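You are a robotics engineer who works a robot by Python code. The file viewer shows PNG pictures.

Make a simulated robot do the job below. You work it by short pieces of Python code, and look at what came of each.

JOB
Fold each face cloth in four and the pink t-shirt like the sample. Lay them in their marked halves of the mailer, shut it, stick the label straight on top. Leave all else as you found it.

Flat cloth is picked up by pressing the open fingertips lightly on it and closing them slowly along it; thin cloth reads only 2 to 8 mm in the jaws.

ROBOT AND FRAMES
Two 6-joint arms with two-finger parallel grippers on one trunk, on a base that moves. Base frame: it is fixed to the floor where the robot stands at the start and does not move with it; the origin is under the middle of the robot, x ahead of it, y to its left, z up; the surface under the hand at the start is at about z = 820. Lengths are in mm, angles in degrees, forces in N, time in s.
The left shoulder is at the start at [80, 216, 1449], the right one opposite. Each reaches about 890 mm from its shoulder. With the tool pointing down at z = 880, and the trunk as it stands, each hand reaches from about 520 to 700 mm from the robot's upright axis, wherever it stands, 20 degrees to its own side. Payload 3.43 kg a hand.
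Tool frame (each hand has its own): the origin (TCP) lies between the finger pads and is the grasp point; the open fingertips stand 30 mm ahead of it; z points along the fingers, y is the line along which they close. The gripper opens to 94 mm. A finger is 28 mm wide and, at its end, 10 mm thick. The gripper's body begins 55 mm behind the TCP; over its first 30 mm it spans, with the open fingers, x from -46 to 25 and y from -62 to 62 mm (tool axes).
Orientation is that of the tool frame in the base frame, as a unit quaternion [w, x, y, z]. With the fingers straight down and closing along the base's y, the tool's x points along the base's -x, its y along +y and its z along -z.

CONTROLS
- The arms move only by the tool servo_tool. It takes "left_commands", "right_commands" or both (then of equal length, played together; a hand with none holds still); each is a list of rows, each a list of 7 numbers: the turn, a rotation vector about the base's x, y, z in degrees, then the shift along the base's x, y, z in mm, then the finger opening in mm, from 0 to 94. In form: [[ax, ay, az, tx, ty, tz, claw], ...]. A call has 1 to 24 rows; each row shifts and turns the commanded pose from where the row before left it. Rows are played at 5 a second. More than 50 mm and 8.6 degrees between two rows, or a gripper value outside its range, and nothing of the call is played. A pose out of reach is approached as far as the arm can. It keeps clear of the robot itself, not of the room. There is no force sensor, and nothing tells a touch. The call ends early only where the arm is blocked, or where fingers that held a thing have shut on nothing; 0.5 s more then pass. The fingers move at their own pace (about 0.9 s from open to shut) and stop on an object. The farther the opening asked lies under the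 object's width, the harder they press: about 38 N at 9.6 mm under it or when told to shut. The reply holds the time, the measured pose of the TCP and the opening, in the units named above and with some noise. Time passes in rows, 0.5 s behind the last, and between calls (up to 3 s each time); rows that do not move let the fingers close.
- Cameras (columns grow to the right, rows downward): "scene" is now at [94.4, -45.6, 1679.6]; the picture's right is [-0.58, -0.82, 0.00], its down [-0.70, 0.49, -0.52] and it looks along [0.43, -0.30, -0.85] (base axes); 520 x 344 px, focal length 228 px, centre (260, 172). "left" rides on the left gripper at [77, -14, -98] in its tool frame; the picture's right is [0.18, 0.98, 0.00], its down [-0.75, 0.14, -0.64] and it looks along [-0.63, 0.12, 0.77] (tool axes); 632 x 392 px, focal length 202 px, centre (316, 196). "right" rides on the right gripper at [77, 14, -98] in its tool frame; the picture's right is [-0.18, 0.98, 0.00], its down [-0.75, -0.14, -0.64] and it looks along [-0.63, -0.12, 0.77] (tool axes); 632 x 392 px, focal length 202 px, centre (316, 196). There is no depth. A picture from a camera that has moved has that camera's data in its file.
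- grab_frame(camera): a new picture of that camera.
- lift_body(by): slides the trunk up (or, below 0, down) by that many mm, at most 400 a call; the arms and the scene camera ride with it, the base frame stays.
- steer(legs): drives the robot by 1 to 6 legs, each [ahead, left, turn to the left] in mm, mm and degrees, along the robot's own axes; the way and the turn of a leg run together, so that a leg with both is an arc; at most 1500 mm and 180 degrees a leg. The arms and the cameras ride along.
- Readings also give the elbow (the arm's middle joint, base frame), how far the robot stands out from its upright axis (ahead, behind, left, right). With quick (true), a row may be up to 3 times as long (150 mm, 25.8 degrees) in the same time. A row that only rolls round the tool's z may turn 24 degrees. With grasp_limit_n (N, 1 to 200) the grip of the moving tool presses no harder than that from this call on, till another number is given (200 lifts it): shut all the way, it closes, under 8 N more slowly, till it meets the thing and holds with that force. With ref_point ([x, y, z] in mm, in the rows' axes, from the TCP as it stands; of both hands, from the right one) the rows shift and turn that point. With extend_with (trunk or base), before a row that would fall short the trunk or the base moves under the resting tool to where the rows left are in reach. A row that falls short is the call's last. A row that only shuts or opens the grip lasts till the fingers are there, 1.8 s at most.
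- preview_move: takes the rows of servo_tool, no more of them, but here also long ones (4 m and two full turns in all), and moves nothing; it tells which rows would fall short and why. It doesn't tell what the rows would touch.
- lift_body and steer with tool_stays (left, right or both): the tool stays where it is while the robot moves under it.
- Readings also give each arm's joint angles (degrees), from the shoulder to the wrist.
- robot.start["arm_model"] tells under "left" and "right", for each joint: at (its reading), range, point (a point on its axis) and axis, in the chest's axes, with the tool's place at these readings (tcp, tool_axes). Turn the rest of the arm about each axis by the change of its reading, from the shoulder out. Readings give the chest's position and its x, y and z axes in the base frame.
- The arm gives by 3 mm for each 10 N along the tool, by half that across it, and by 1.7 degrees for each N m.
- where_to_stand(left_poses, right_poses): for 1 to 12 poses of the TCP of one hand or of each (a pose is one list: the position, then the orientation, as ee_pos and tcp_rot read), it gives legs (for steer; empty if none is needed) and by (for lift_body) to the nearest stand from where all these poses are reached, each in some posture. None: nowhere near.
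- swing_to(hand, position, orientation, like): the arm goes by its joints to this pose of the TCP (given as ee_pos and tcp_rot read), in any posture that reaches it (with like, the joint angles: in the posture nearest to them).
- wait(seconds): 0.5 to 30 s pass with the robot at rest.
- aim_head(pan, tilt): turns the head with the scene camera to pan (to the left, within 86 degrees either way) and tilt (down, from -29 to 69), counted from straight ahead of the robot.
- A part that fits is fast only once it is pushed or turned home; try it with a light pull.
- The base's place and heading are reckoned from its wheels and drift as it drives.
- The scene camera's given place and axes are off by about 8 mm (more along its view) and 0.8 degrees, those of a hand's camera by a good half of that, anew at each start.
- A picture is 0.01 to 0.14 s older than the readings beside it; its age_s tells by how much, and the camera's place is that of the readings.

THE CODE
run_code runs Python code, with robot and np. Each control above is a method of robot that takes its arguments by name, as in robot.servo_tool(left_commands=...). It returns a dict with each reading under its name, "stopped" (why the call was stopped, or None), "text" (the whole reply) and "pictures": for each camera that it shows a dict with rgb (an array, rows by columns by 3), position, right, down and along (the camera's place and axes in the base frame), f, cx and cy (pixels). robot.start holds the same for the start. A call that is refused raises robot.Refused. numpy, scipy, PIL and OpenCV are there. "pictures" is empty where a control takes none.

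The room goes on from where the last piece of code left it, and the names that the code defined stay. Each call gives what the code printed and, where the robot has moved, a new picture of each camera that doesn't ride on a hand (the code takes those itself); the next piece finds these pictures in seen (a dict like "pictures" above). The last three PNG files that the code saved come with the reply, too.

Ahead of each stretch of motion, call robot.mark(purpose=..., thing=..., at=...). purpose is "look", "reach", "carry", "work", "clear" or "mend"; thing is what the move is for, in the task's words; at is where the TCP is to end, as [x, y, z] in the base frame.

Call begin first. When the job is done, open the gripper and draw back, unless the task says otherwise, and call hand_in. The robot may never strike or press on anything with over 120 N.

Request:
begin()

```text
The code runs in /workdir/runs/start0.
time_s: 0.0
left_ee_pos: [456.0, -67.6, 972.4]
left_tcp_rot: [0.0, 0.0, 1.0, 0.0]
left_finger_gap: 94.0
left_joint angles: [-37.0, 19.5, 0.0, 87.5, 0.0, -107.0, 37.0]
left_elbow: [205.0, 122.0, 1120.0]
right_ee_pos: [391.1, -462.7, 989.4]
right_tcp_rot: [0.0, 0.001, 1.0, -0.001]
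right_finger_gap: 94.0
right_joint angles: [38.4, 8.9, 0.0, 105.6, 0.0, -114.4, -38.4]
right_elbow: [152.0, -273.0, 1097.0]
trunk travel left (down, up): [-781.0, 59.0]
robot x, y, heading: [3.7, -1.7, -0.3]
stands out: [510.0, 330.0, 310.0, 520.0]
chest position: [0.3, -0.2, 1449.0]
chest axes: [[1.0, 0.0, -0.0002], [0.0, 1.0, 0.0001], [0.0002, -0.0001, 1.0]]
head pan, tilt: [-35.3, 58.5]
at 0 s; pictures: scene
```

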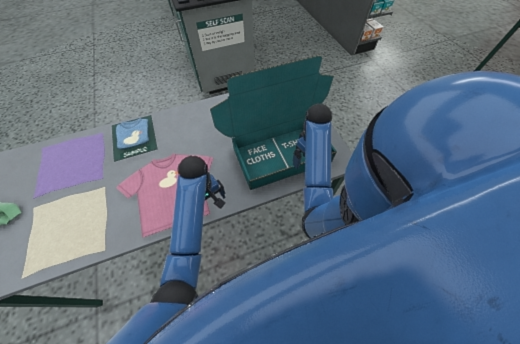

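```python
import numpy as np, cv2, json
from PIL import Image
print({k:v for k,v in robot.start.items() if k not in('pictures','text')})
def sv(p,name,s=2):
    im=Image.fromarray(p['rgb']); im=im.resize((int(im.width*s),int(im.height*s)),Image.LANCZOS); im.save(name)
P={}
for c in ['scene','left','right']:
    r=robot.grab_frame(camera=c); P[c]=r['pictures'][c]; sv(P[c],c+'.png',3 if c=='scene' else 2)
    print(c,{k:v for k,v in P[c].items() if k!='rgb'})
print(r['text'])
```

```text
{'stopped': None, 'time_s': 0.0, 'left_ee_pos': [456.0, -67.6, 972.4], 'left_tcp_rot': [0.0, 0.0, 1.0, 0.0], 'left_finger_gap': 94.0, 'left_joint angles': [-37.0, 19.5, 0.0, 87.5, 0.0, -107.0, 37.0], 'left_elbow': [205.0, 122.0, 1120.0], 'right_ee_pos': [391.1, -462.7, 989.4], 'right_tcp_rot': [0.0, 0.001, 1.0, -0.001], 'right_finger_gap': 94.0, 'right_joint angles': [38.4, 8.9, 0.0, 105.6, 0.0, -114.4, -38.4], 'right_elbow': [152.0, -273.0, 1097.0], 'trunk travel left (down, up)': [-781.0, 59.0], 'robot x, y, heading': [3.7, -1.7, -0.3], 'stands out': [510.0, 330.0, 310.0, 520.0], 'chest position': [0.3, -0.2, 1449.0], 'chest axes': [[1.0, 0.0, -0.0002], [0.0, 1.0, 0.0001], [0.0002, -0.0001, 1.0]], 'head pan, tilt': [-35.3, 58.5], 'arm_model': {'left': {'at': [-36.99, 19.52, 0.0, 87.53, 0.01, -107.03, 37.0], 'range': [[-107.0, 107.0], [-66.0, 124.0], [0.0, 0.0], [2.0, 147.0], [-164.0, 164.0], [-115.0, 115.0], [-172.0, 172.0]], 'point': [[79.7, 215.8, 102.1], [79.7, 215.8, 0.2], [108.8, 193.9, -102.3], [204.4, 121.9, -329.0], [290.7, 56.9, -334.5], [455.6, -67.3, -271.2], [455.6, -67.3, -341.2]], 'axis': [[-0.0002, 0.0001, 1.0], [-0.6016, -0.7988, 0.0], [0.0, 0.0, 0.0], [-0.6016, -0.7988, 0.0], [-0.7636, 0.5751, -0.2935], [-0.6016, -0.7988, 0.0001], [-0.0004, 0.0004, 1.0]], 'slides': [False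, False, False, False, False, False, False], 'tcp': [455.7, -67.4, -476.2], 'tool_axes': [[-1.0, -0.0002, -0.0004], [-0.0002, 1.0, -0.0004], [0.0004, -0.0004, -1.0]]}, 'right': {'at': [38.44, 8.87, 0.0, 105.62, -0.04, -114.41, -38.4], 'range': [[-107.0, 107.0], [-66.0, 124.0], [0.0, 0.0], [2.0, 147.0], [-164.0, 164.0], [-115.0, 115.0], [-172.0, 172.0]], 'point': [[79.7, -215.5, 102.1], [79.7, -215.5, 0.2], [92.9, -225.9, -107.2], [152.2, -273.0, -352.1], [236.7, -340.0, -343.7], [390.6, -462.2, -254.1], [390.6, -462.3, -324.1]], 'axis': [[0.0002, -0.0001, -1.0], [-0.6217, -0.7833, 0.0], [0.0, 0.0, 0.0], [-0.6217, -0.7833, 0.0], [0.7127, -0.5657, 0.4147], [-0.6219, -0.7831, 0.0006], [0.001, -0.0015, -1.0]], 'slides': [False, False, False, False, False, False, False], 'tcp': [390.8, -462.5, -459.1], 'tool_axes': [[-1.0, 0.0009, -0.001], [0.0009, 1.0, -0.0015], [0.001, -0.0015, -1.0]]}}}
scene {'position': array([  94.4,  -45.6, 1679.6]), 'right': array([-0.5781, -0.8159,  0.    ]), 'down': array([-0.6959,  0.4931, -0.5221]), 'along': array([ 0.426 , -0.3018, -0.8529]), 'f': 228.2, 'cx': 260.0, 'cy': 172.0, 'age_s': 0.037}
left {'position': array([ 378.5,  -82.1, 1070.6]), 'right': array([-0.185 ,  0.9828,  0.0019]), 'down': array([0.7542, 0.1407, 0.6414]), 'along': array([ 0.63  ,  0.12  , -0.7672]), 'f': 202.0, 'cx': 316.0, 'cy': 196.0, 'age_s': 0.041}
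right {'position': array([ 313.7, -447.9, 1087.9]), 'right': array([1.843e-01, 9.828e-01, 5.000e-04]), 'down': array([ 0.754 , -0.1416,  0.6414]), 'along': array([ 0.6306, -0.1179, -0.7672]), 'f': 202.0, 'cx': 316.0, 'cy': 196.0, 'age_s': 0.041}
taken
at 0 s; pictures: scene.png, left.png, right.png
```

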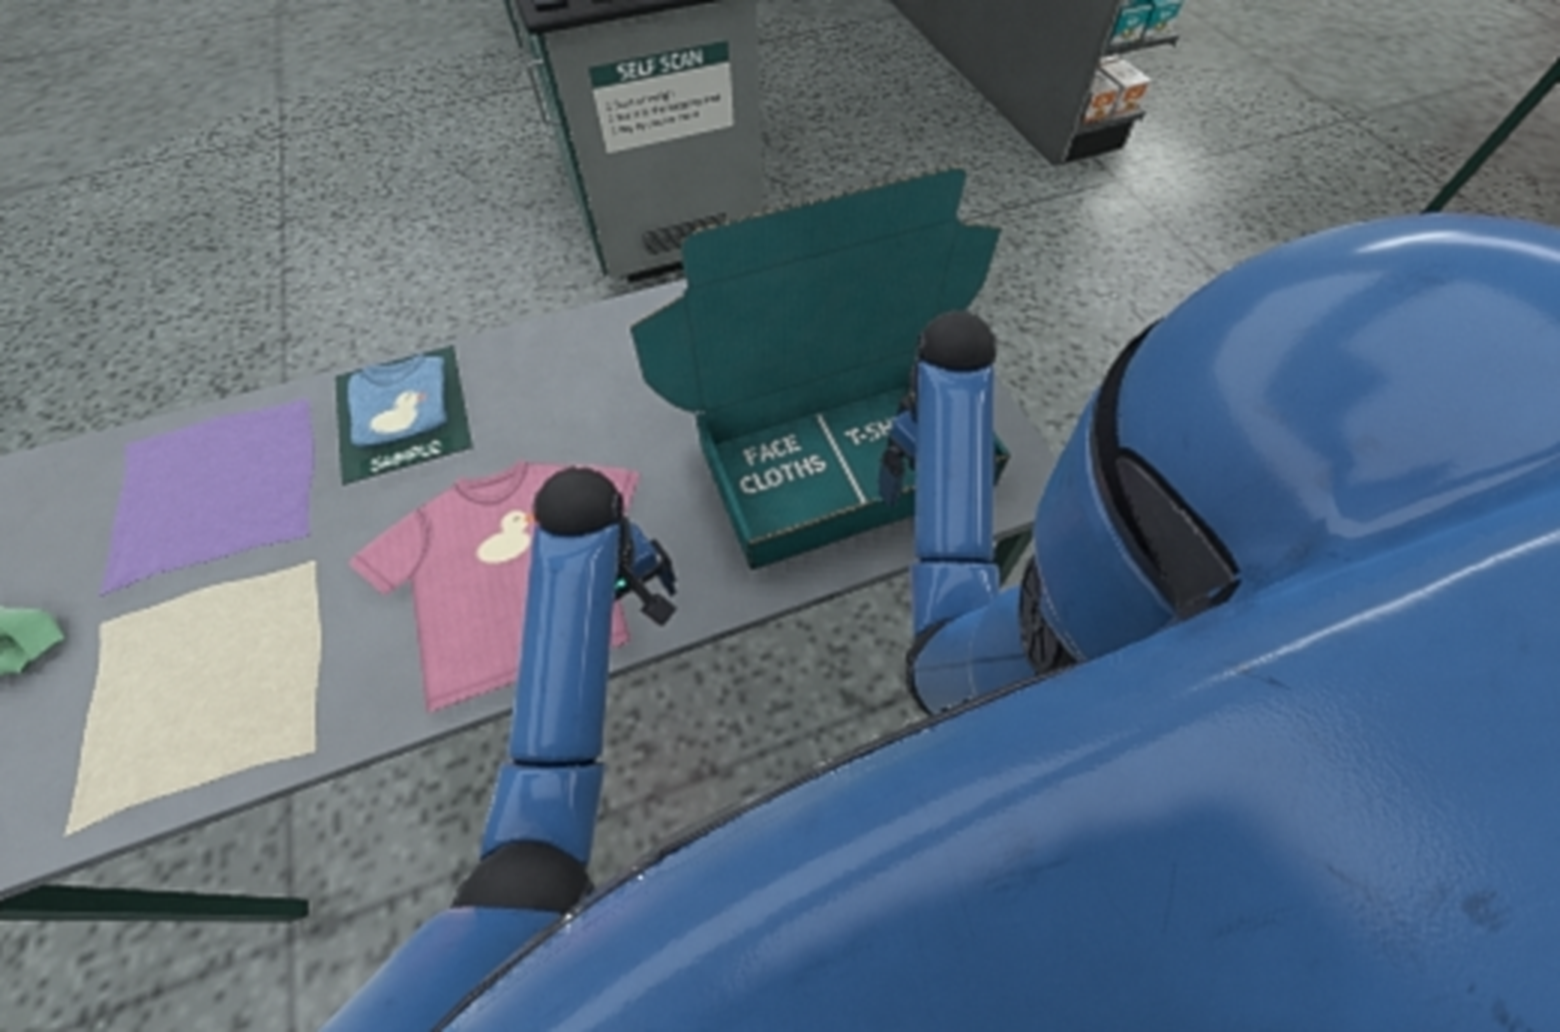

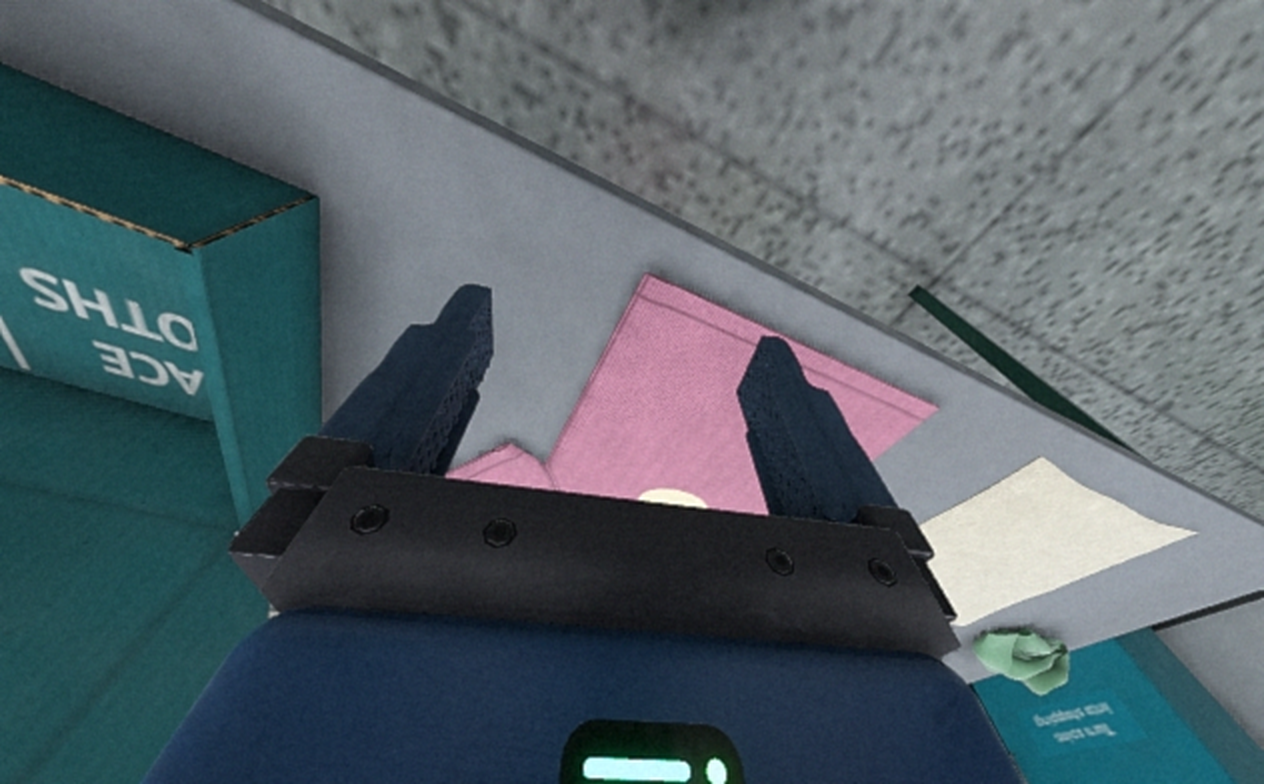

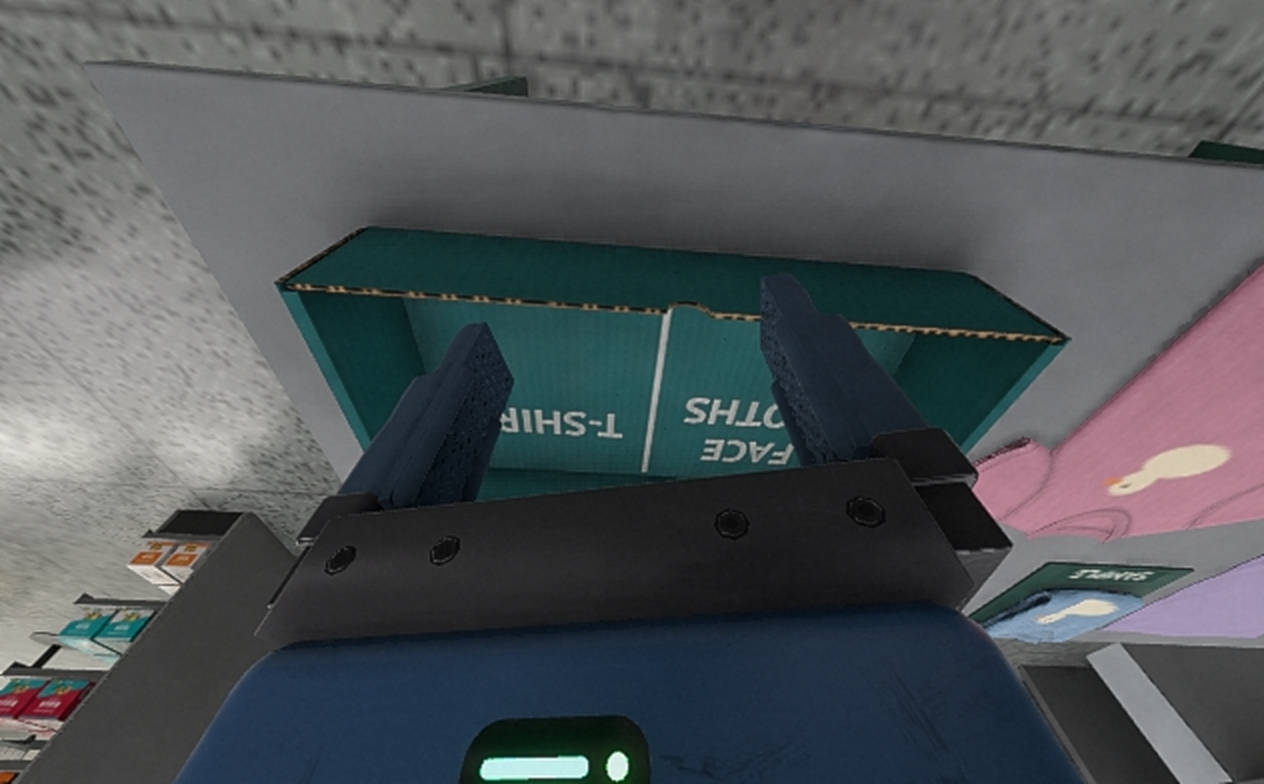

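```python
from scipy.spatial.transform import Rotation as R
def ray(p,u,v):
    d=p['along']+p['right']*(u-p['cx'])/p['f']+p['down']*(v-p['cy'])/p['f']; return d/np.linalg.norm(d)
def bp(p,u,v,z=820):
    d=ray(p,u,v); t=(z-p['position'][2])/d[2]; return p['position']+t*d
def proj(p,X):
    X=np.asarray(X,float); d=X-p['position']; z=d@p['along']
    return np.stack([p['cx']+p['f']*(d@p['right'])/z, p['cy']+p['f']*(d@p['down'])/z],-1)
for n,(u,v) in dict(e1=(0,893),e2=(1030,522),b1=(0,457),b2=(686,280),cream1=(66,834),cream2=(316,750),cream3=(316,562),cream4=(101,623),box1=(752,568)).items():
    print(n,bp(P['scene'],u/3,v/3).round())
P0=dict(P)
robot.mark(purpose='look',thing='the table, cloths and label',at=[456,-68,972])
r=robot.aim_head(pan=15,tilt=52); print(r['text'])
p=robot.grab_frame(camera='scene')['pictures']['scene']; P1=p; sv(p,'scene.png',3)
```

```text
e1 [623. 632. 820.]
e2 [ 304. -643.  820.]
b1 [1312.  577.  820.]
b2 [1046. -505.  820.]
cream1 [648. 565. 820.]
cream2 [578. 304. 820.]
cream3 [841. 230. 820.]
cream4 [914. 492. 820.]
box1 [ 477. -268.  820.]
time_s: 1.6
left_ee_pos: [456.1, -67.6, 972.4]
left_tcp_rot: [0.0, 0.0, 1.0, 0.0]
left_finger_gap: 94.0
left_joint angles: [-37.0, 19.5, 0.0, 87.5, 0.0, -107.0, 37.0]
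left_elbow: [205.0, 122.0, 1120.0]
right_ee_pos: [391.1, -462.7, 989.4]
right_tcp_rot: [0.0, 0.001, 1.0, -0.001]
right_finger_gap: 94.0
right_joint angles: [38.4, 8.9, 0.0, 105.6, 0.0, -114.4, -38.4]
right_elbow: [152.0, -273.0, 1097.0]
trunk travel left (down, up): [-781.0, 59.0]
robot x, y, heading: [3.7, -1.7, -0.3]
stands out: [510.0, 330.0, 310.0, 520.0]
chest position: [0.3, -0.1, 1449.0]
chest axes: [[1.0, 0.0, -0.0002], [0.0, 1.0, 0.0001], [0.0002, -0.0001, 1.0]]
head pan, tilt: [14.9, 52.0]
at 2 s; pictures: scene, scene.png
```

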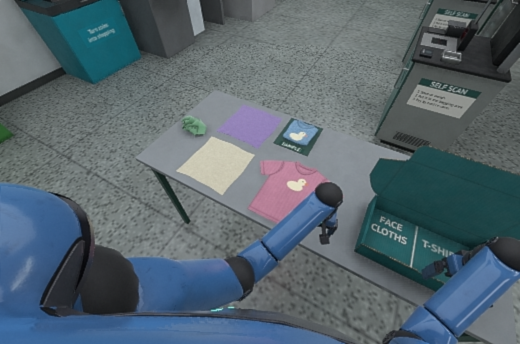

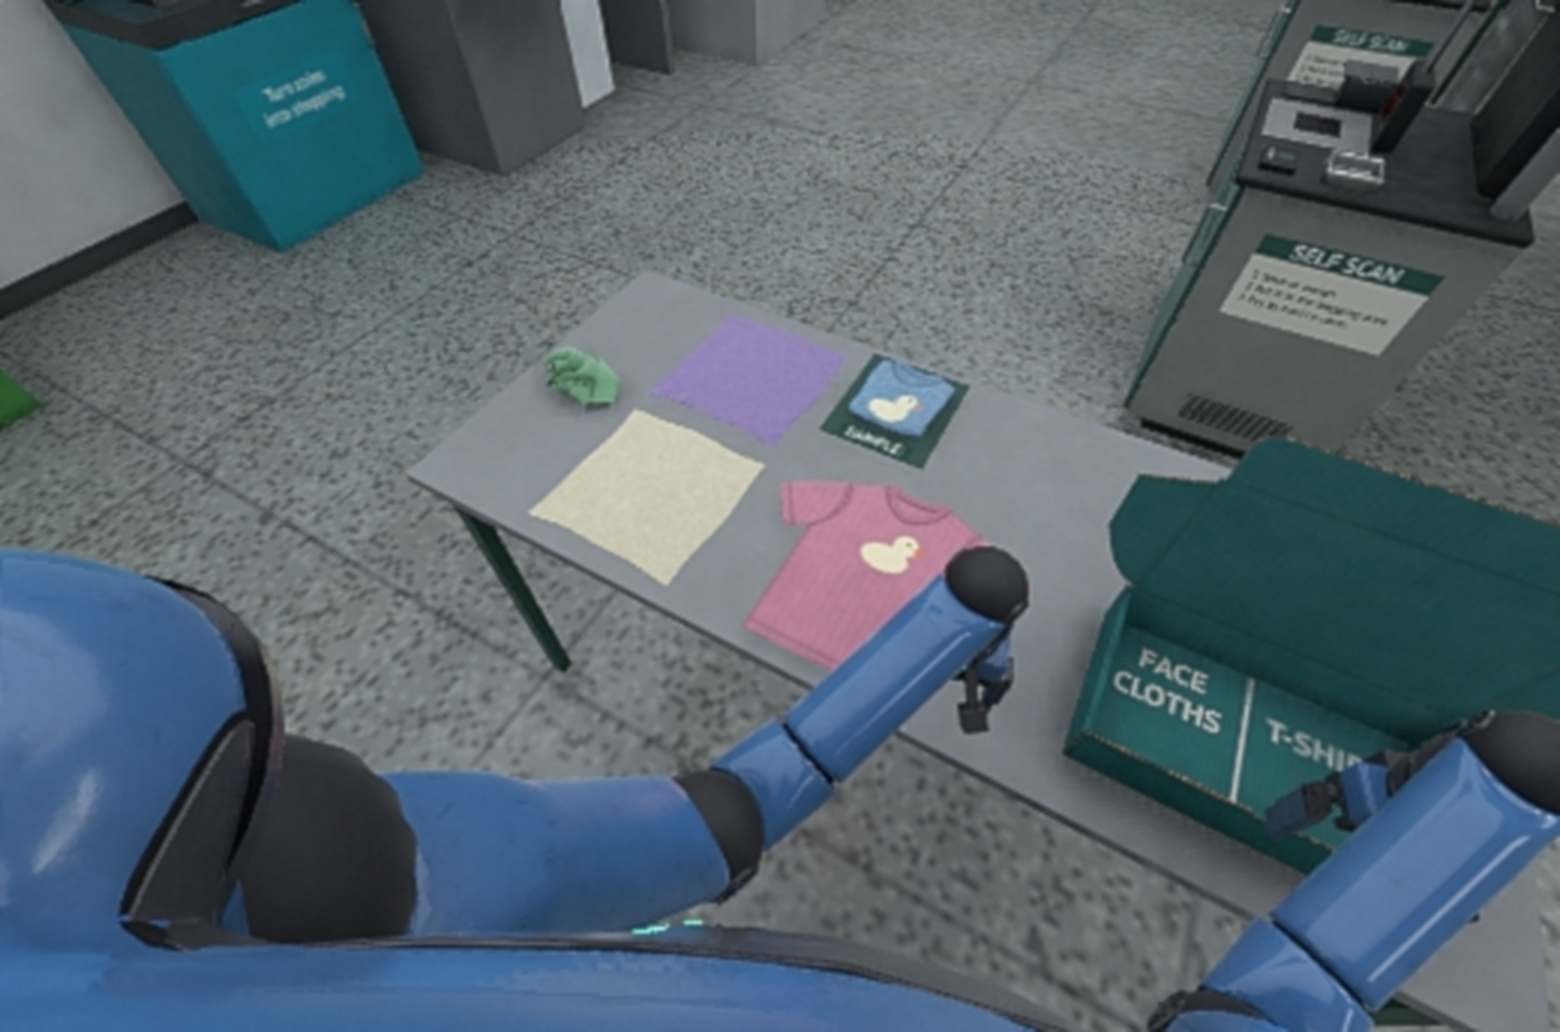

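```python
from PIL import ImageDraw
TH=np.radians(-14.0)
EA=np.array([np.cos(TH),np.sin(TH),0]); EB=np.array([-np.sin(TH),np.cos(TH),0]); EZ=np.array([0,0,1.])
def W(a,b,z): return a*EA+b*EB+z*EZ     # table frame -> base
def T(X): X=np.asarray(X,float); return np.array([X@EA,X@EB,X[2]])
def ortho(p,a0,a1,b0,b1,z=820,s=1.0,name=None,grid=50,ret=False):
    # picture: up = +a, left = +b
    A=np.arange(a1,a0,-1/s); B=np.arange(b1,b0,-1/s)
    AA,BB=np.meshgrid(A,B,indexing='ij')
    X=AA[...,None]*EA+BB[...,None]*EB+z*EZ
    uv=proj(p,X).astype(np.float32)
    bad=((X-p['position'])@p['along'])<=0
    uv[bad]=-10
    im=cv2.remap(p['rgb'],uv[...,0]-0.5,uv[...,1]-0.5,cv2.INTER_CUBIC)
    if ret: return im
    I=Image.fromarray(im); d=ImageDraw.Draw(I,'RGBA')
    if grid:
        for a in range(int(np.ceil(a0/grid)*grid),int(a1)+1,grid):
            y=(a1-a)*s; d.line([(0,y),(I.width,y)],fill=(255,255,0,60)); d.text((2,y),str(a),fill=(255,255,0,255))
        for b in range(int(np.ceil(b0/grid)*grid),int(b1)+1,grid):
            x=(b1-b)*s; d.line([(x,0),(x,I.height)],fill=(255,255,0,60)); d.text((x+2,2),str(b),fill=(255,255,0,255))
    if name: I.save(name)
    return I
ortho(P1,400,1200,-600,1100,s=0.9,name='o1.png')
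ortho(P0['scene'],400,1200,-700,1000,s=0.9,name='o0.png')
def crop(p,u0,v0,u1,v1,name,s=8):
    Image.fromarray(p['rgb'][v0:v1,u0:u1]).resize((int((u1-u0)*s),int((v1-v0)*s)),Image.BICUBIC).save(name)
crop(P1,170,90,330,170,'c.png',9)
```

```text
at 2 s; pictures: o1.png, o0.png, c.png
```

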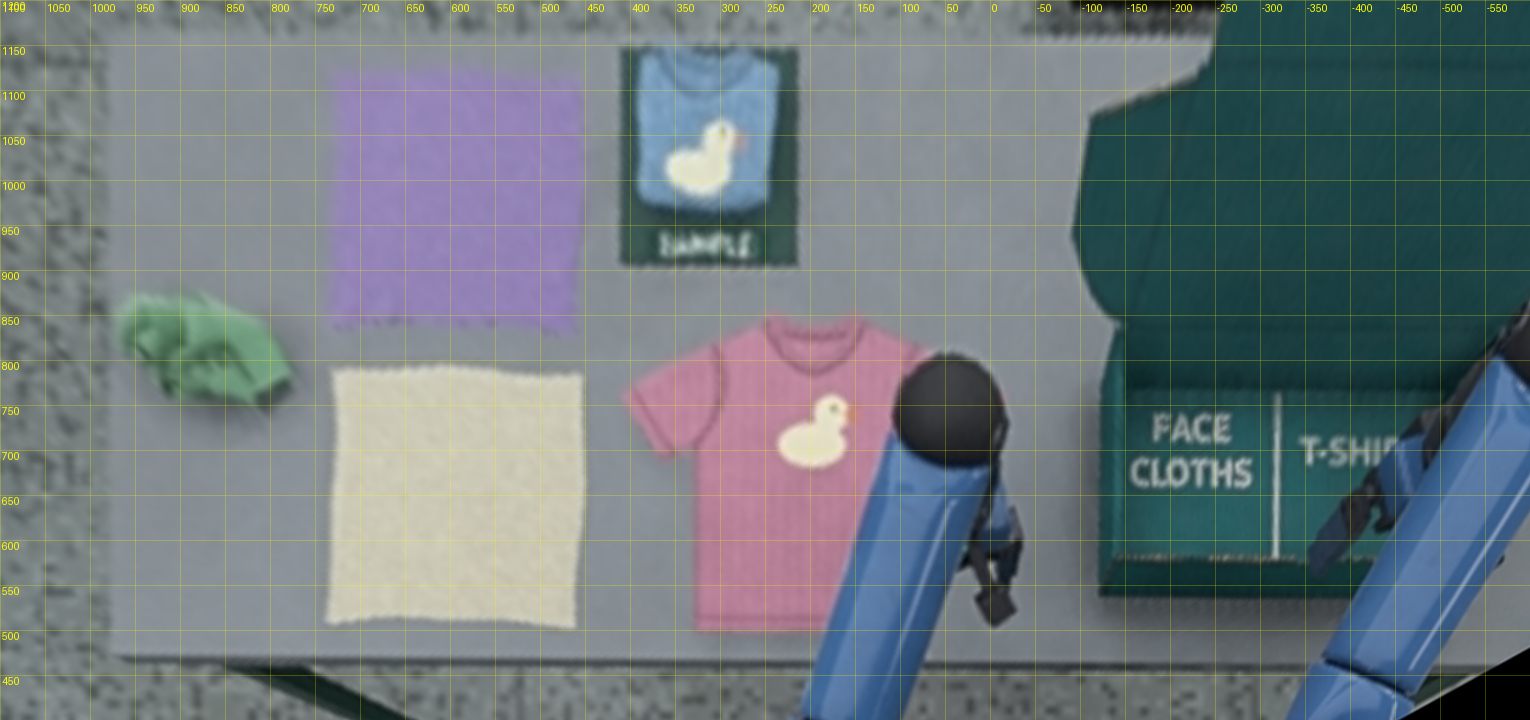

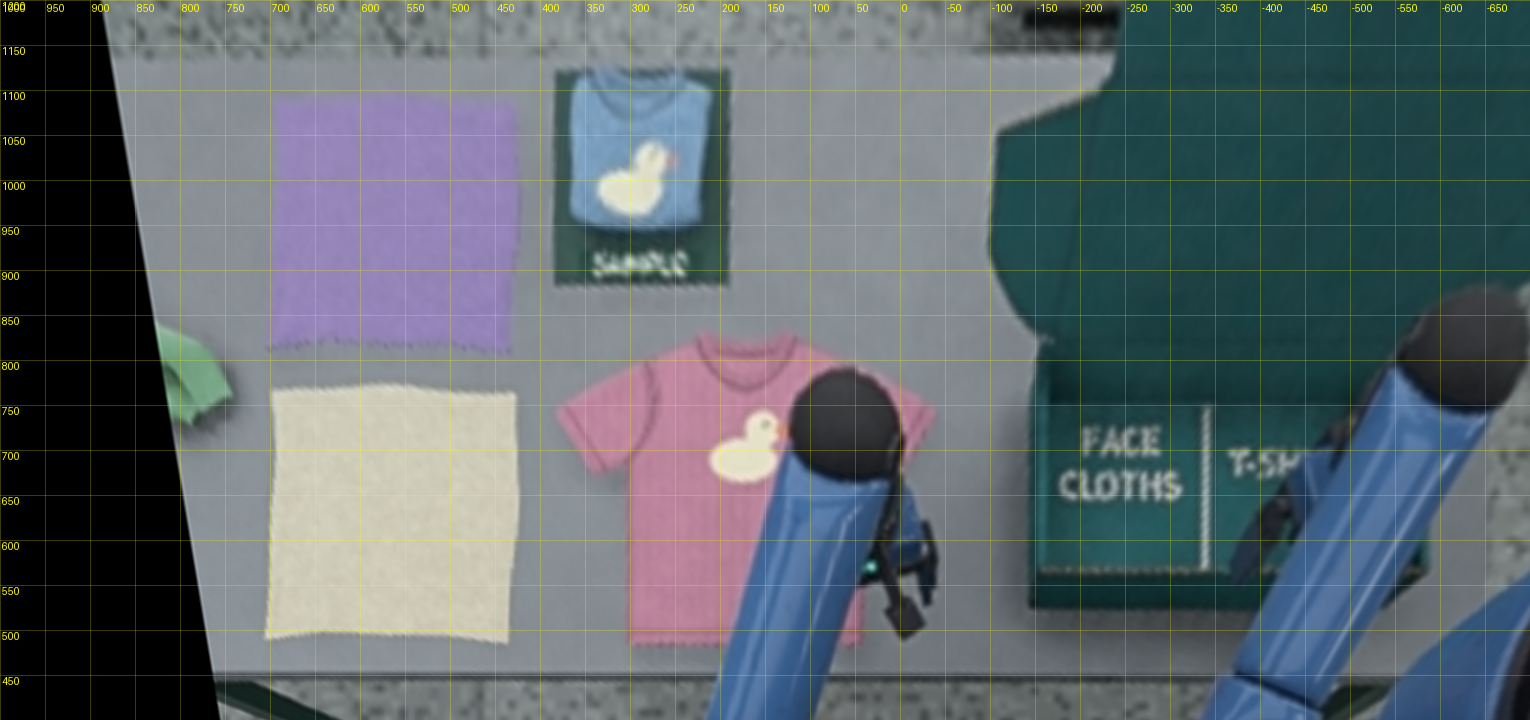

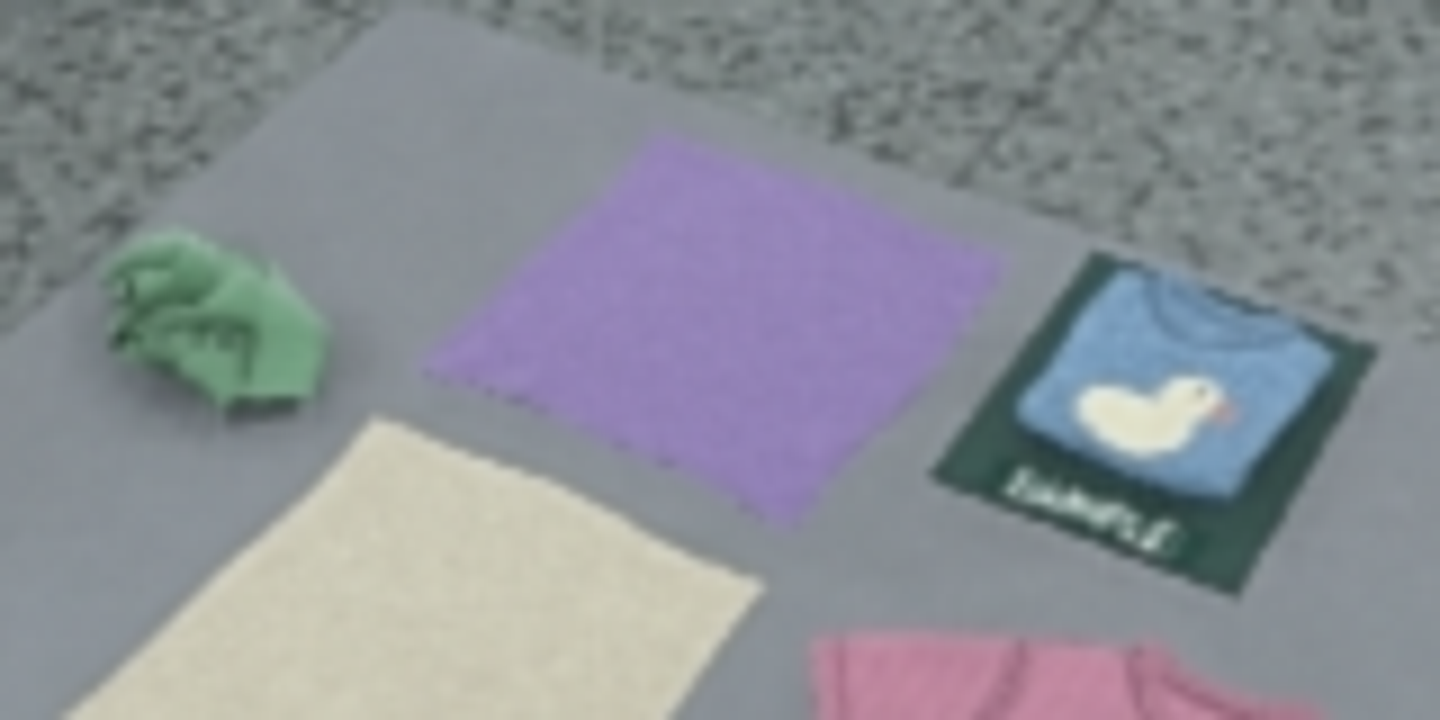

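```python
from scipy.optimize import least_squares
AM=robot.start['arm_model']
IDX=[0,1,3,4,5,6]
def fk(h,q):
    m=AM[h]; Rm=np.eye(3); t=np.zeros(3); pts=[]
    for i in range(7):
        pts.append(Rm@np.array(m['point'][i])+t)
        if i==2: continue
        ax=np.array(m['axis'][i]); ax=ax/np.linalg.norm(ax); p0=np.array(m['point'][i])
        Ri=R.from_rotvec(ax*np.radians(q[i]-m['at'][i])).as_matrix()
        t=Rm@(p0-Ri@p0)+t; Rm=Rm@Ri
    return Rm@np.array(m['tcp'])+t, Rm@np.array(m['tool_axes']).T, pts
def ik(h,pos,Rt,q0):
    rg=np.array(AM[h]['range'])[IDX]
    def f(x):
        q=np.zeros(7); q[IDX]=x; p,Rm,_=fk(h,q)
        return np.r_[p-pos,200*R.from_matrix(Rm@Rt.T).as_rotvec()]
    x0=np.clip(np.array(q0,float)[IDX],rg[:,0]+.1,rg[:,1]-.1)
    s=least_squares(f,x0,bounds=(rg[:,0],rg[:,1]),xtol=1e-6,ftol=1e-6,max_nfev=60)
    q=np.zeros(7); q[IDX]=s.x; return q,np.linalg.norm(s.fun)
Rdown=np.diag([-1.,1,-1])
for dz in [-600,-550,-500,-450,-400,-350,-300,-250,-200,-150]:
    ok=[]
    for rr in range(100,760,20):
        q,e=ik('left',np.array([80+rr,216,dz]),Rdown,[0,20,0,80,0,-100,0])
        if e<1: ok.append(rr)
    print(dz,ok[:1],ok[-1:],len(ok))
print('leg foot',T(bp(P1,567/3,667/3,0)).round(), 'right corner',T(bp(P0['right'],85/2,63/2)).round(),T(bp(P0['right'],527/2,80/2,0)).round(),T(bp(P0['right'],1203/2,143/2,0)).round())
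print(T(bp(P0['scene'],306/3,910/3,0)).round())
ortho(P0['left'],400,900,-300,500,s=1.6,name='ol.png'); ortho(P0['right'],400,1200,-650,500,s=1.2,name='or.png')
```

```text
-600 [100] [540] 23
-550 [100] [580] 25
-500 [100] [600] 26
-450 [120] [620] 15
-400 [520] [640] 7
-350 [580] [660] 5
-300 [620] [660] 3
-250 [640] [680] 3
-200 [660] [680] 2
-150 [680] [680] 1
leg foot [537. 938.   0.] right corner [ 433. -639.  820.] [ 468. -579.    0.] [492. 972.   0.]
[512. 901.   0.]
at 2 s; pictures: ol.png, or.png
```

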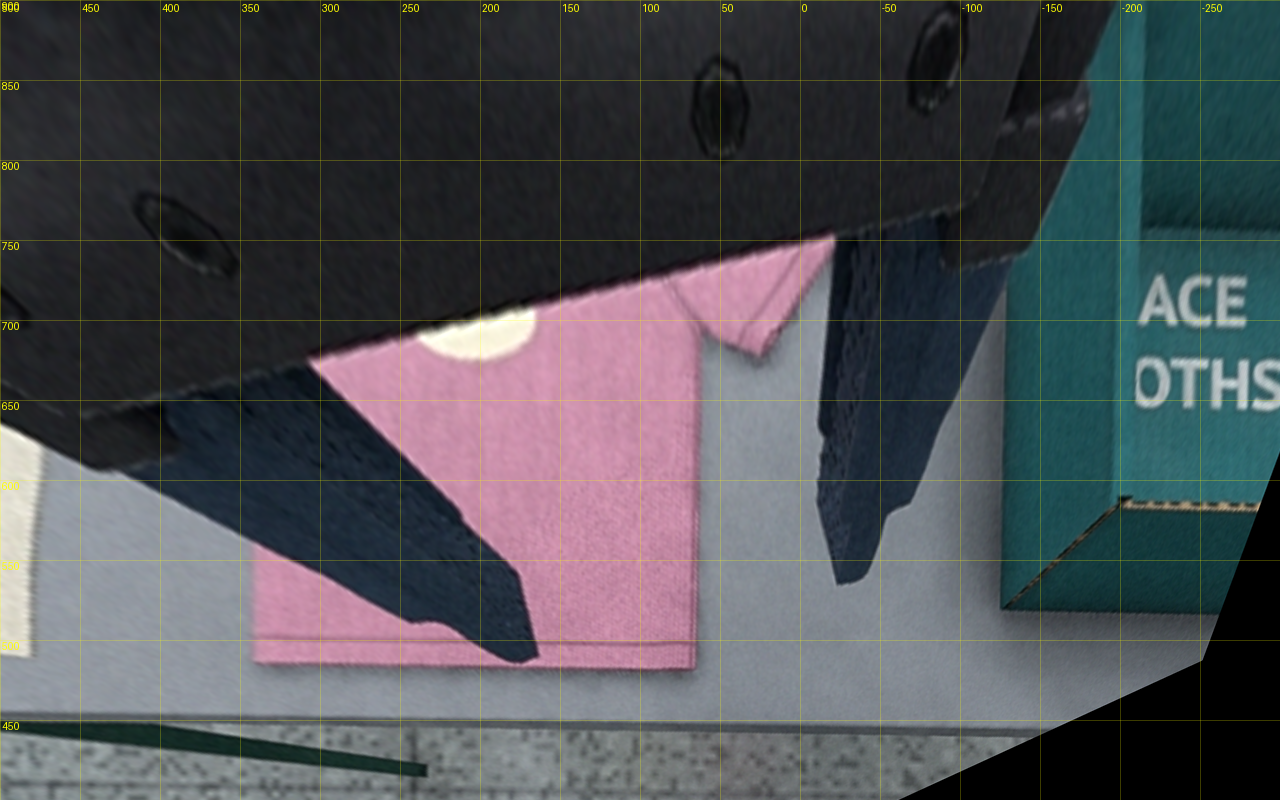

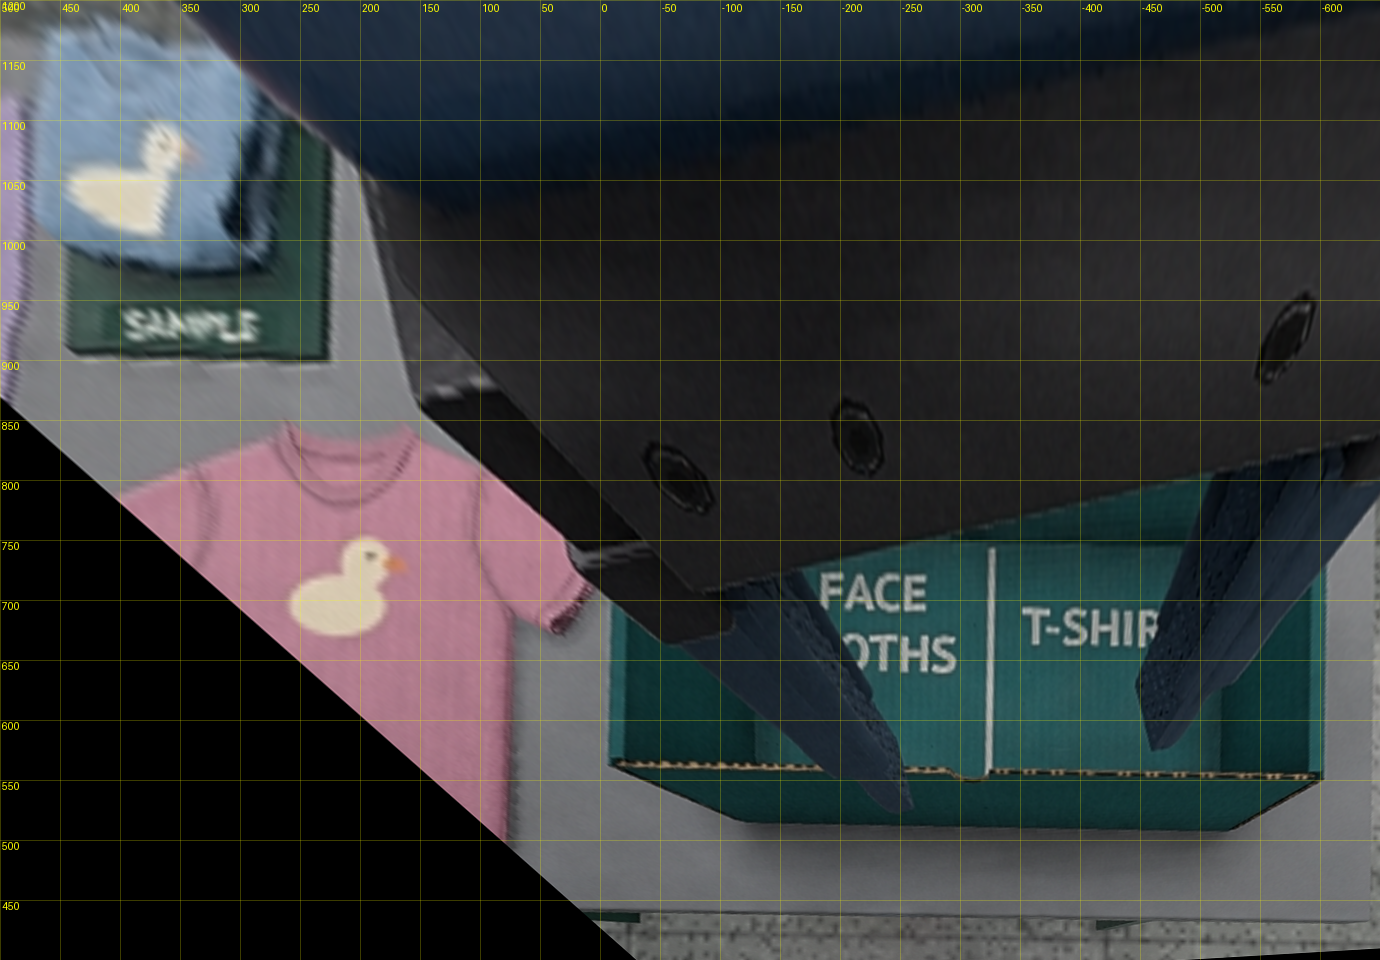

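```python
p=robot.grab_frame(camera='scene')['pictures']['scene']
print({k:v for k,v in p.items() if k!='rgb'}); print({k:v for k,v in P1.items() if k!='rgb'})
print(np.abs(p['rgb'].astype(float)-P1['rgb']).mean())
def avg(cam,n=6):
    L=[robot.grab_frame(camera=cam)['pictures'][cam] for i in range(n)]
    p=dict(L[-1]); p['rgb']=np.clip(np.mean([q['rgb'].astype(float) for q in L],0)+.5,0,255).astype(np.uint8); p['cam']=cam
    return p
P1=avg('scene'); PL=avg('left'); PR=avg('right')
crop(PR,470,200,632,335,'c.png',8)
crop(PL,440,200,632,360,'c2.png',6)
crop(P1,170,90,330,170,'c3.png',9)
```

```text
{'position': array([ 114.2,   22.2, 1689.5]), 'right': array([ 2.575e-01, -9.663e-01, -1.000e-04]), 'down': array([-0.7616, -0.2029, -0.6155]), 'along': array([ 0.5947,  0.1586, -0.7881]), 'f': 228.2, 'cx': 260.0, 'cy': 172.0, 'age_s': 0.03}
{'position': array([ 114.2,   22.2, 1689.5]), 'right': array([ 2.575e-01, -9.663e-01, -1.000e-04]), 'down': array([-0.7616, -0.2029, -0.6155]), 'along': array([ 0.5947,  0.1586, -0.7881]), 'f': 228.2, 'cx': 260.0, 'cy': 172.0, 'age_s': 0.03}
0.7109589296362552
at 2 s; pictures: c.png, c2.png, c3.png
```

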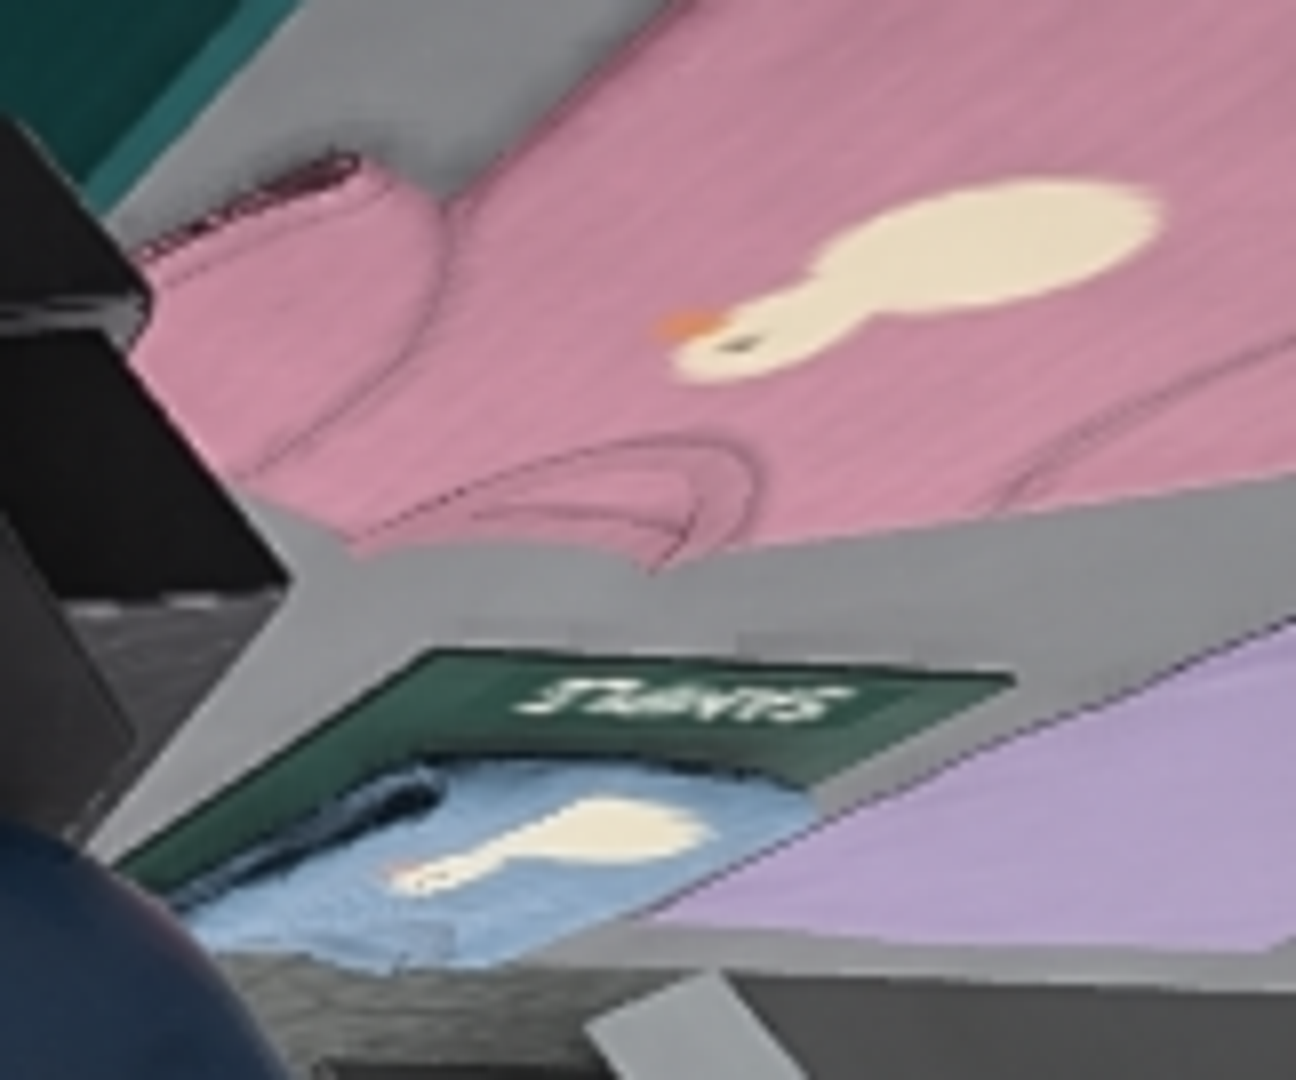

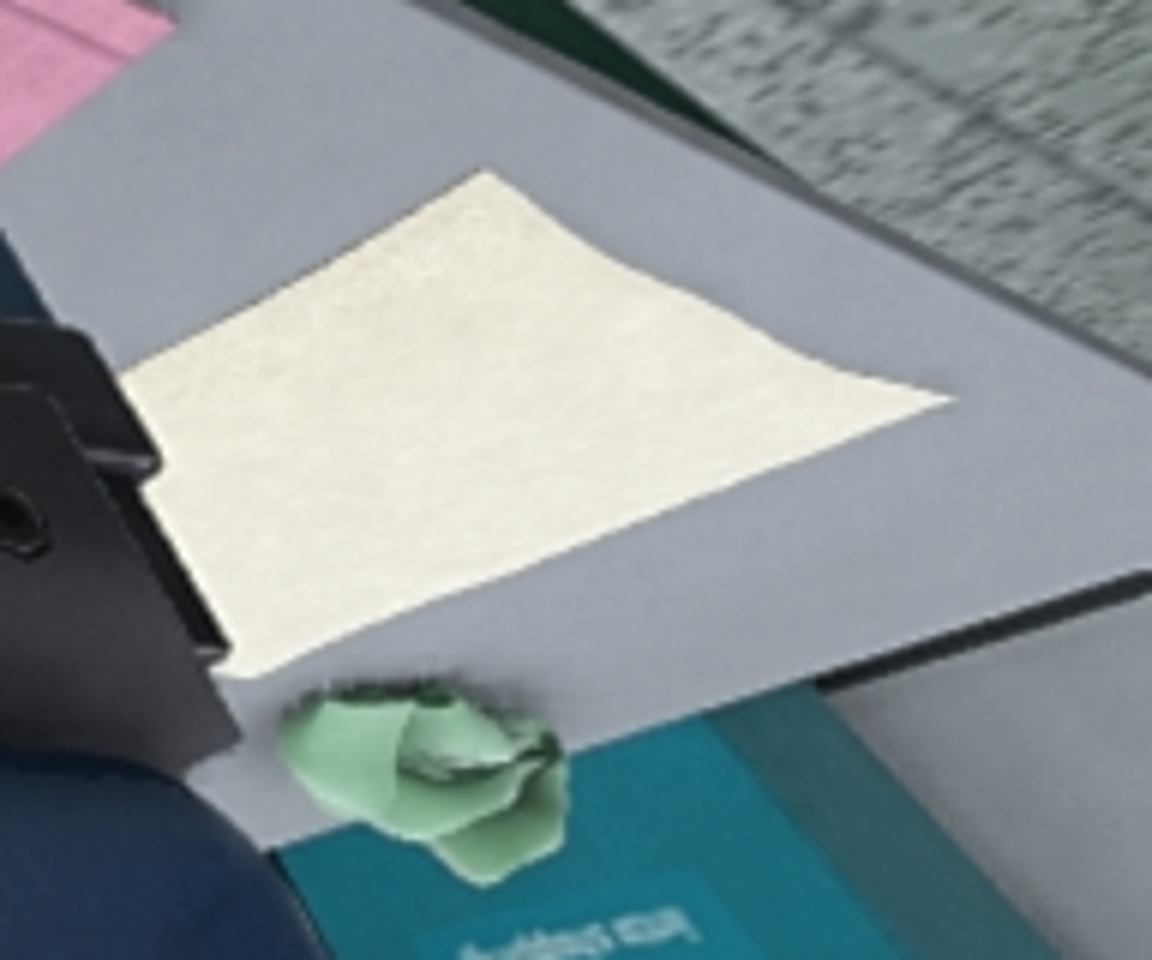

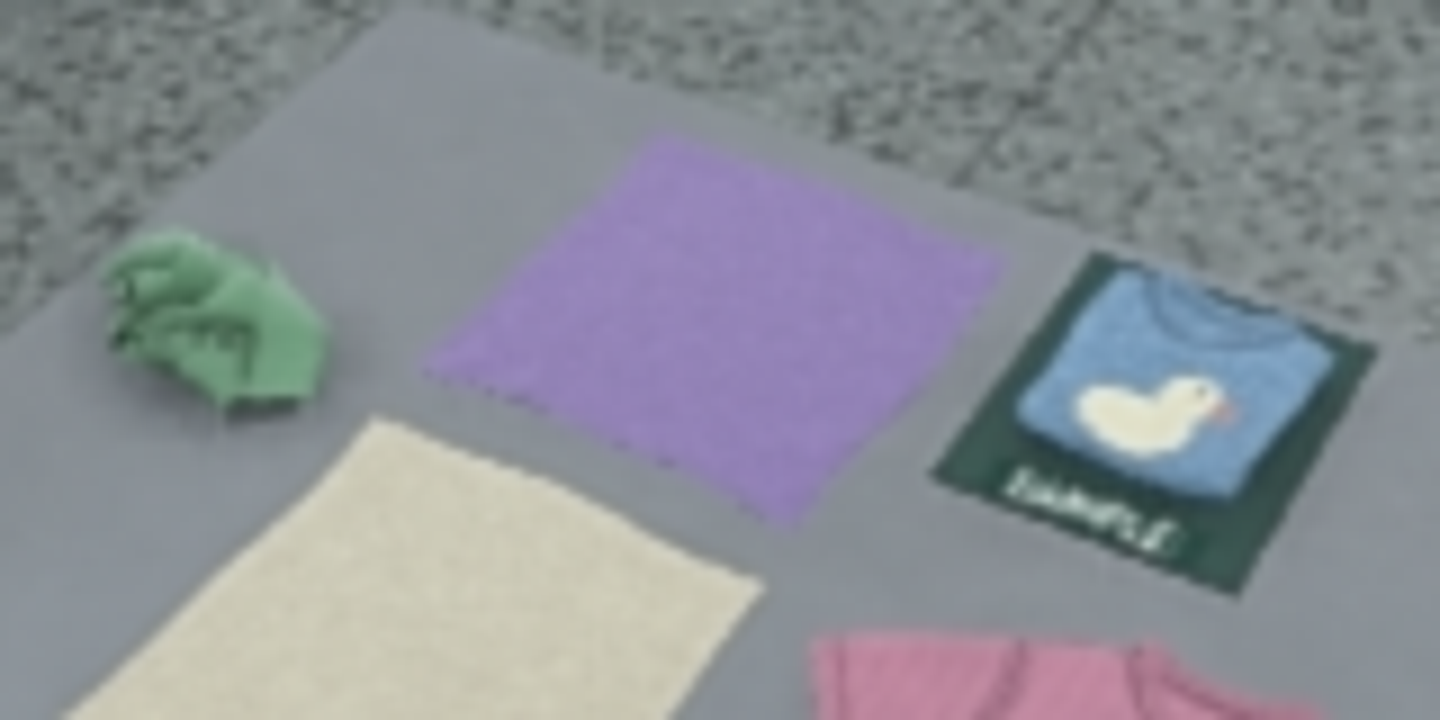

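```python
P0['scene']['cam']='scene'
CAL={c:np.zeros(6) for c in ['scene','left','right']}
def cor(p,c=None):
    c=CAL[p['cam']] if c is None else c
    M=np.stack([p['right'],p['down'],p['along']],1)
    U,_,Vt=np.linalg.svd(M); M=U@Vt
    M2=M@R.from_rotvec(np.radians(c[:3])).as_matrix()
    q=dict(p); q['position']=p['position']+M@c[3:6]; q['right'],q['down'],q['along']=M2[:,0],M2[:,1],M2[:,2]
    return q
def o2p(p,a,b): return proj(p,W(a,b,820))
OBS=[]
for n,(a,b) in dict(cNL=(506.7,737.8),cNR=(501.1,460),cFR=(783.3,453.3),cFL=(790,731),hemL=(498.9,327.8),matL=(905.6,411),matR=(904.4,213.3),bFLb=(537.8,-122.2),wl=(763.3,-320),eye=(746.7,173.3)).items(): OBS.append((P1,n,o2p(P1,a,b)))
for n,(a,b) in dict(cNL=(490,705.6),cNR=(485.6,434.4),cFR=(762.2,426.7),cFL=(766.7,697.8),hemL=(483.3,302.2),hemR=(483.3,42.2),matL=(883.3,382.2),matR=(882.2,188.9),bFLb=(524.4,-143.3),wl=(748.9,-341),eye=(728.9,147.8)).items(): OBS.append((P0['scene'],n,o2p(P0['scene'],a,b)))
for n,uv in dict(hemR=(324,136.5),hemL=(470,204.5),cNR=(521,228),cNL=(599.7,266.5),cFL=(480,313.3),bFLb=(159.5,98.5),bFLt=(95,125)).items(): OBS.append((PL,n,np.array(uv)))
for n,uv in dict(bFLb=(486.5,136.5),bFLt=(535,170),bFRb=(181.5,113.5),bFRt=(138.5,142),wl=(322.5,235.5),eye=(562.5,242.9),matR=(524.3,281),matL=(597,285)).items(): OBS.append((PR,n,np.array(uv)))
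names=sorted({o[1] for o in OBS})
hz=dict(cNL=2,cNR=2,cFR=2,cFL=2,hemL=7,hemR=7,matL=3,matR=3,bFLb=0,bFRb=0,wl=3,eye=8)
X0=[]
for n in names:
    o=[o for o in OBS if o[1]==n][0]; X0+=list(bp(o[0],*o[2],820 if n in hz else 900))
def res(x,show=False):
    cal=dict(scene=x[0:6],left=x[6:12],right=x[12:18]); zt=x[18]; hb=x[19]; X=x[20:].reshape(-1,3); D=dict(zip(names,X)); r=[]
    for p,n,uv in OBS:
        e=(proj(cor(p,cal[p['cam']]),D[n])-uv); r+=list(e/0.5)
        if show: print(p['cam'],n,e.round(1))
    for n in hz: r.append((D[n][2]-zt-hz[n])/1.5)
    for s in 'LR': r+=list((D['bF%st'%s]-D['bF%sb'%s]-[0,0,hb])/1.5)
    for c,k in (('scene',1),('left',.55),('right',.55)): r+=list(cal[c][:3]/(0.6*k))+list(cal[c][3:]/(np.array([5,5,9])*k))
    r.append((zt-820)/8)
    return np.array(r)
s=least_squares(res,np.r_[np.zeros(18),820,80,X0]); res(s.x,True); print(s.x[:20].round(2), s.cost)
for n,X in zip(names,s.x[20:].reshape(-1,3)): print(n,T(X).round(1))
```

```text
scene cNL [0.  0.1]
scene cNR [-0.2 -0. ]
scene cFR [-0.1 -0. ]
scene cFL [ 0.1 -0.1]
scene hemL [ 0.4 -0.1]
scene matL [ 0.2 -0. ]
scene matR [0.2 0. ]
scene bFLb [-0.5 -0.2]
scene wl [0.3 0.1]
scene eye [0.6 0.2]
scene cNL [-0.   0.3]
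scene cNR [0.2 0.2]
scene cFR [ 0.1 -0. ]
scene cFL [ 0.  -0.3]
scene hemL [ 0.  -0.4]
scene hemR [-0.4 -0.1]
scene matL [-0.3  0.1]
scene matR [-0.  -0.1]
scene bFLb [-0.4  0.3]
scene wl [-0.1  0.1]
scene eye [0.  0.1]
left hemR [-0.1 -0.1]
left hemL [ 0.3 -0. ]
left cNR [-0.1  0.1]
left cNL [-0.2  0. ]
left cFL [ 0.2 -0.2]
left bFLb [-0.2  0. ]
left bFLt [ 0.1 -0. ]
right bFLb [-0.4 -0.2]
right bFLt [0.1 0. ]
right bFRb [0.1 0. ]
right bFRt [-0.1 -0. ]
right wl [0.1 0.1]
right eye [0.3 0.3]
right matR [ 0.1 -0. ]
right matL [-0.1 -0.3]
[-5.4000e-01 -3.4000e-01  6.1000e-01 -2.7600e+00  2.6700e+00 -2.5930e+01
  4.5000e-01 -9.0000e-02 -2.4000e-01  8.6000e-01 -3.6400e+00 -3.5900e+00
 -6.0000e-02  2.0000e-02 -4.7000e-01 -1.4500e+00 -6.7000e-01  7.1000e-01
  8.2336e+02  8.2450e+01] 19.043192822675472
bFLb [ 510.8 -125.2  825.6]
bFLt [ 511.4 -127.3  908.4]
bFRb [ 508.5 -526.5  823.3]
bFRt [ 508.8 -525.9  905.3]
cFL [771.4 732.3 825.3]
cFR [760.9 452.  825.4]
cNL [485.5 742.5 826.1]
cNR [478.2 462.  825.5]
eye [719.4 166.1 829.2]
hemL [474.8 324.9 829.4]
hemR [470.9  61.9 830.4]
matL [881.  405.9 827.5]
matR [878.9 207.6 826. ]
wl [ 734.1 -326.8  825.9]
at 2 s; pictures: none, as the robot has not moved
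```

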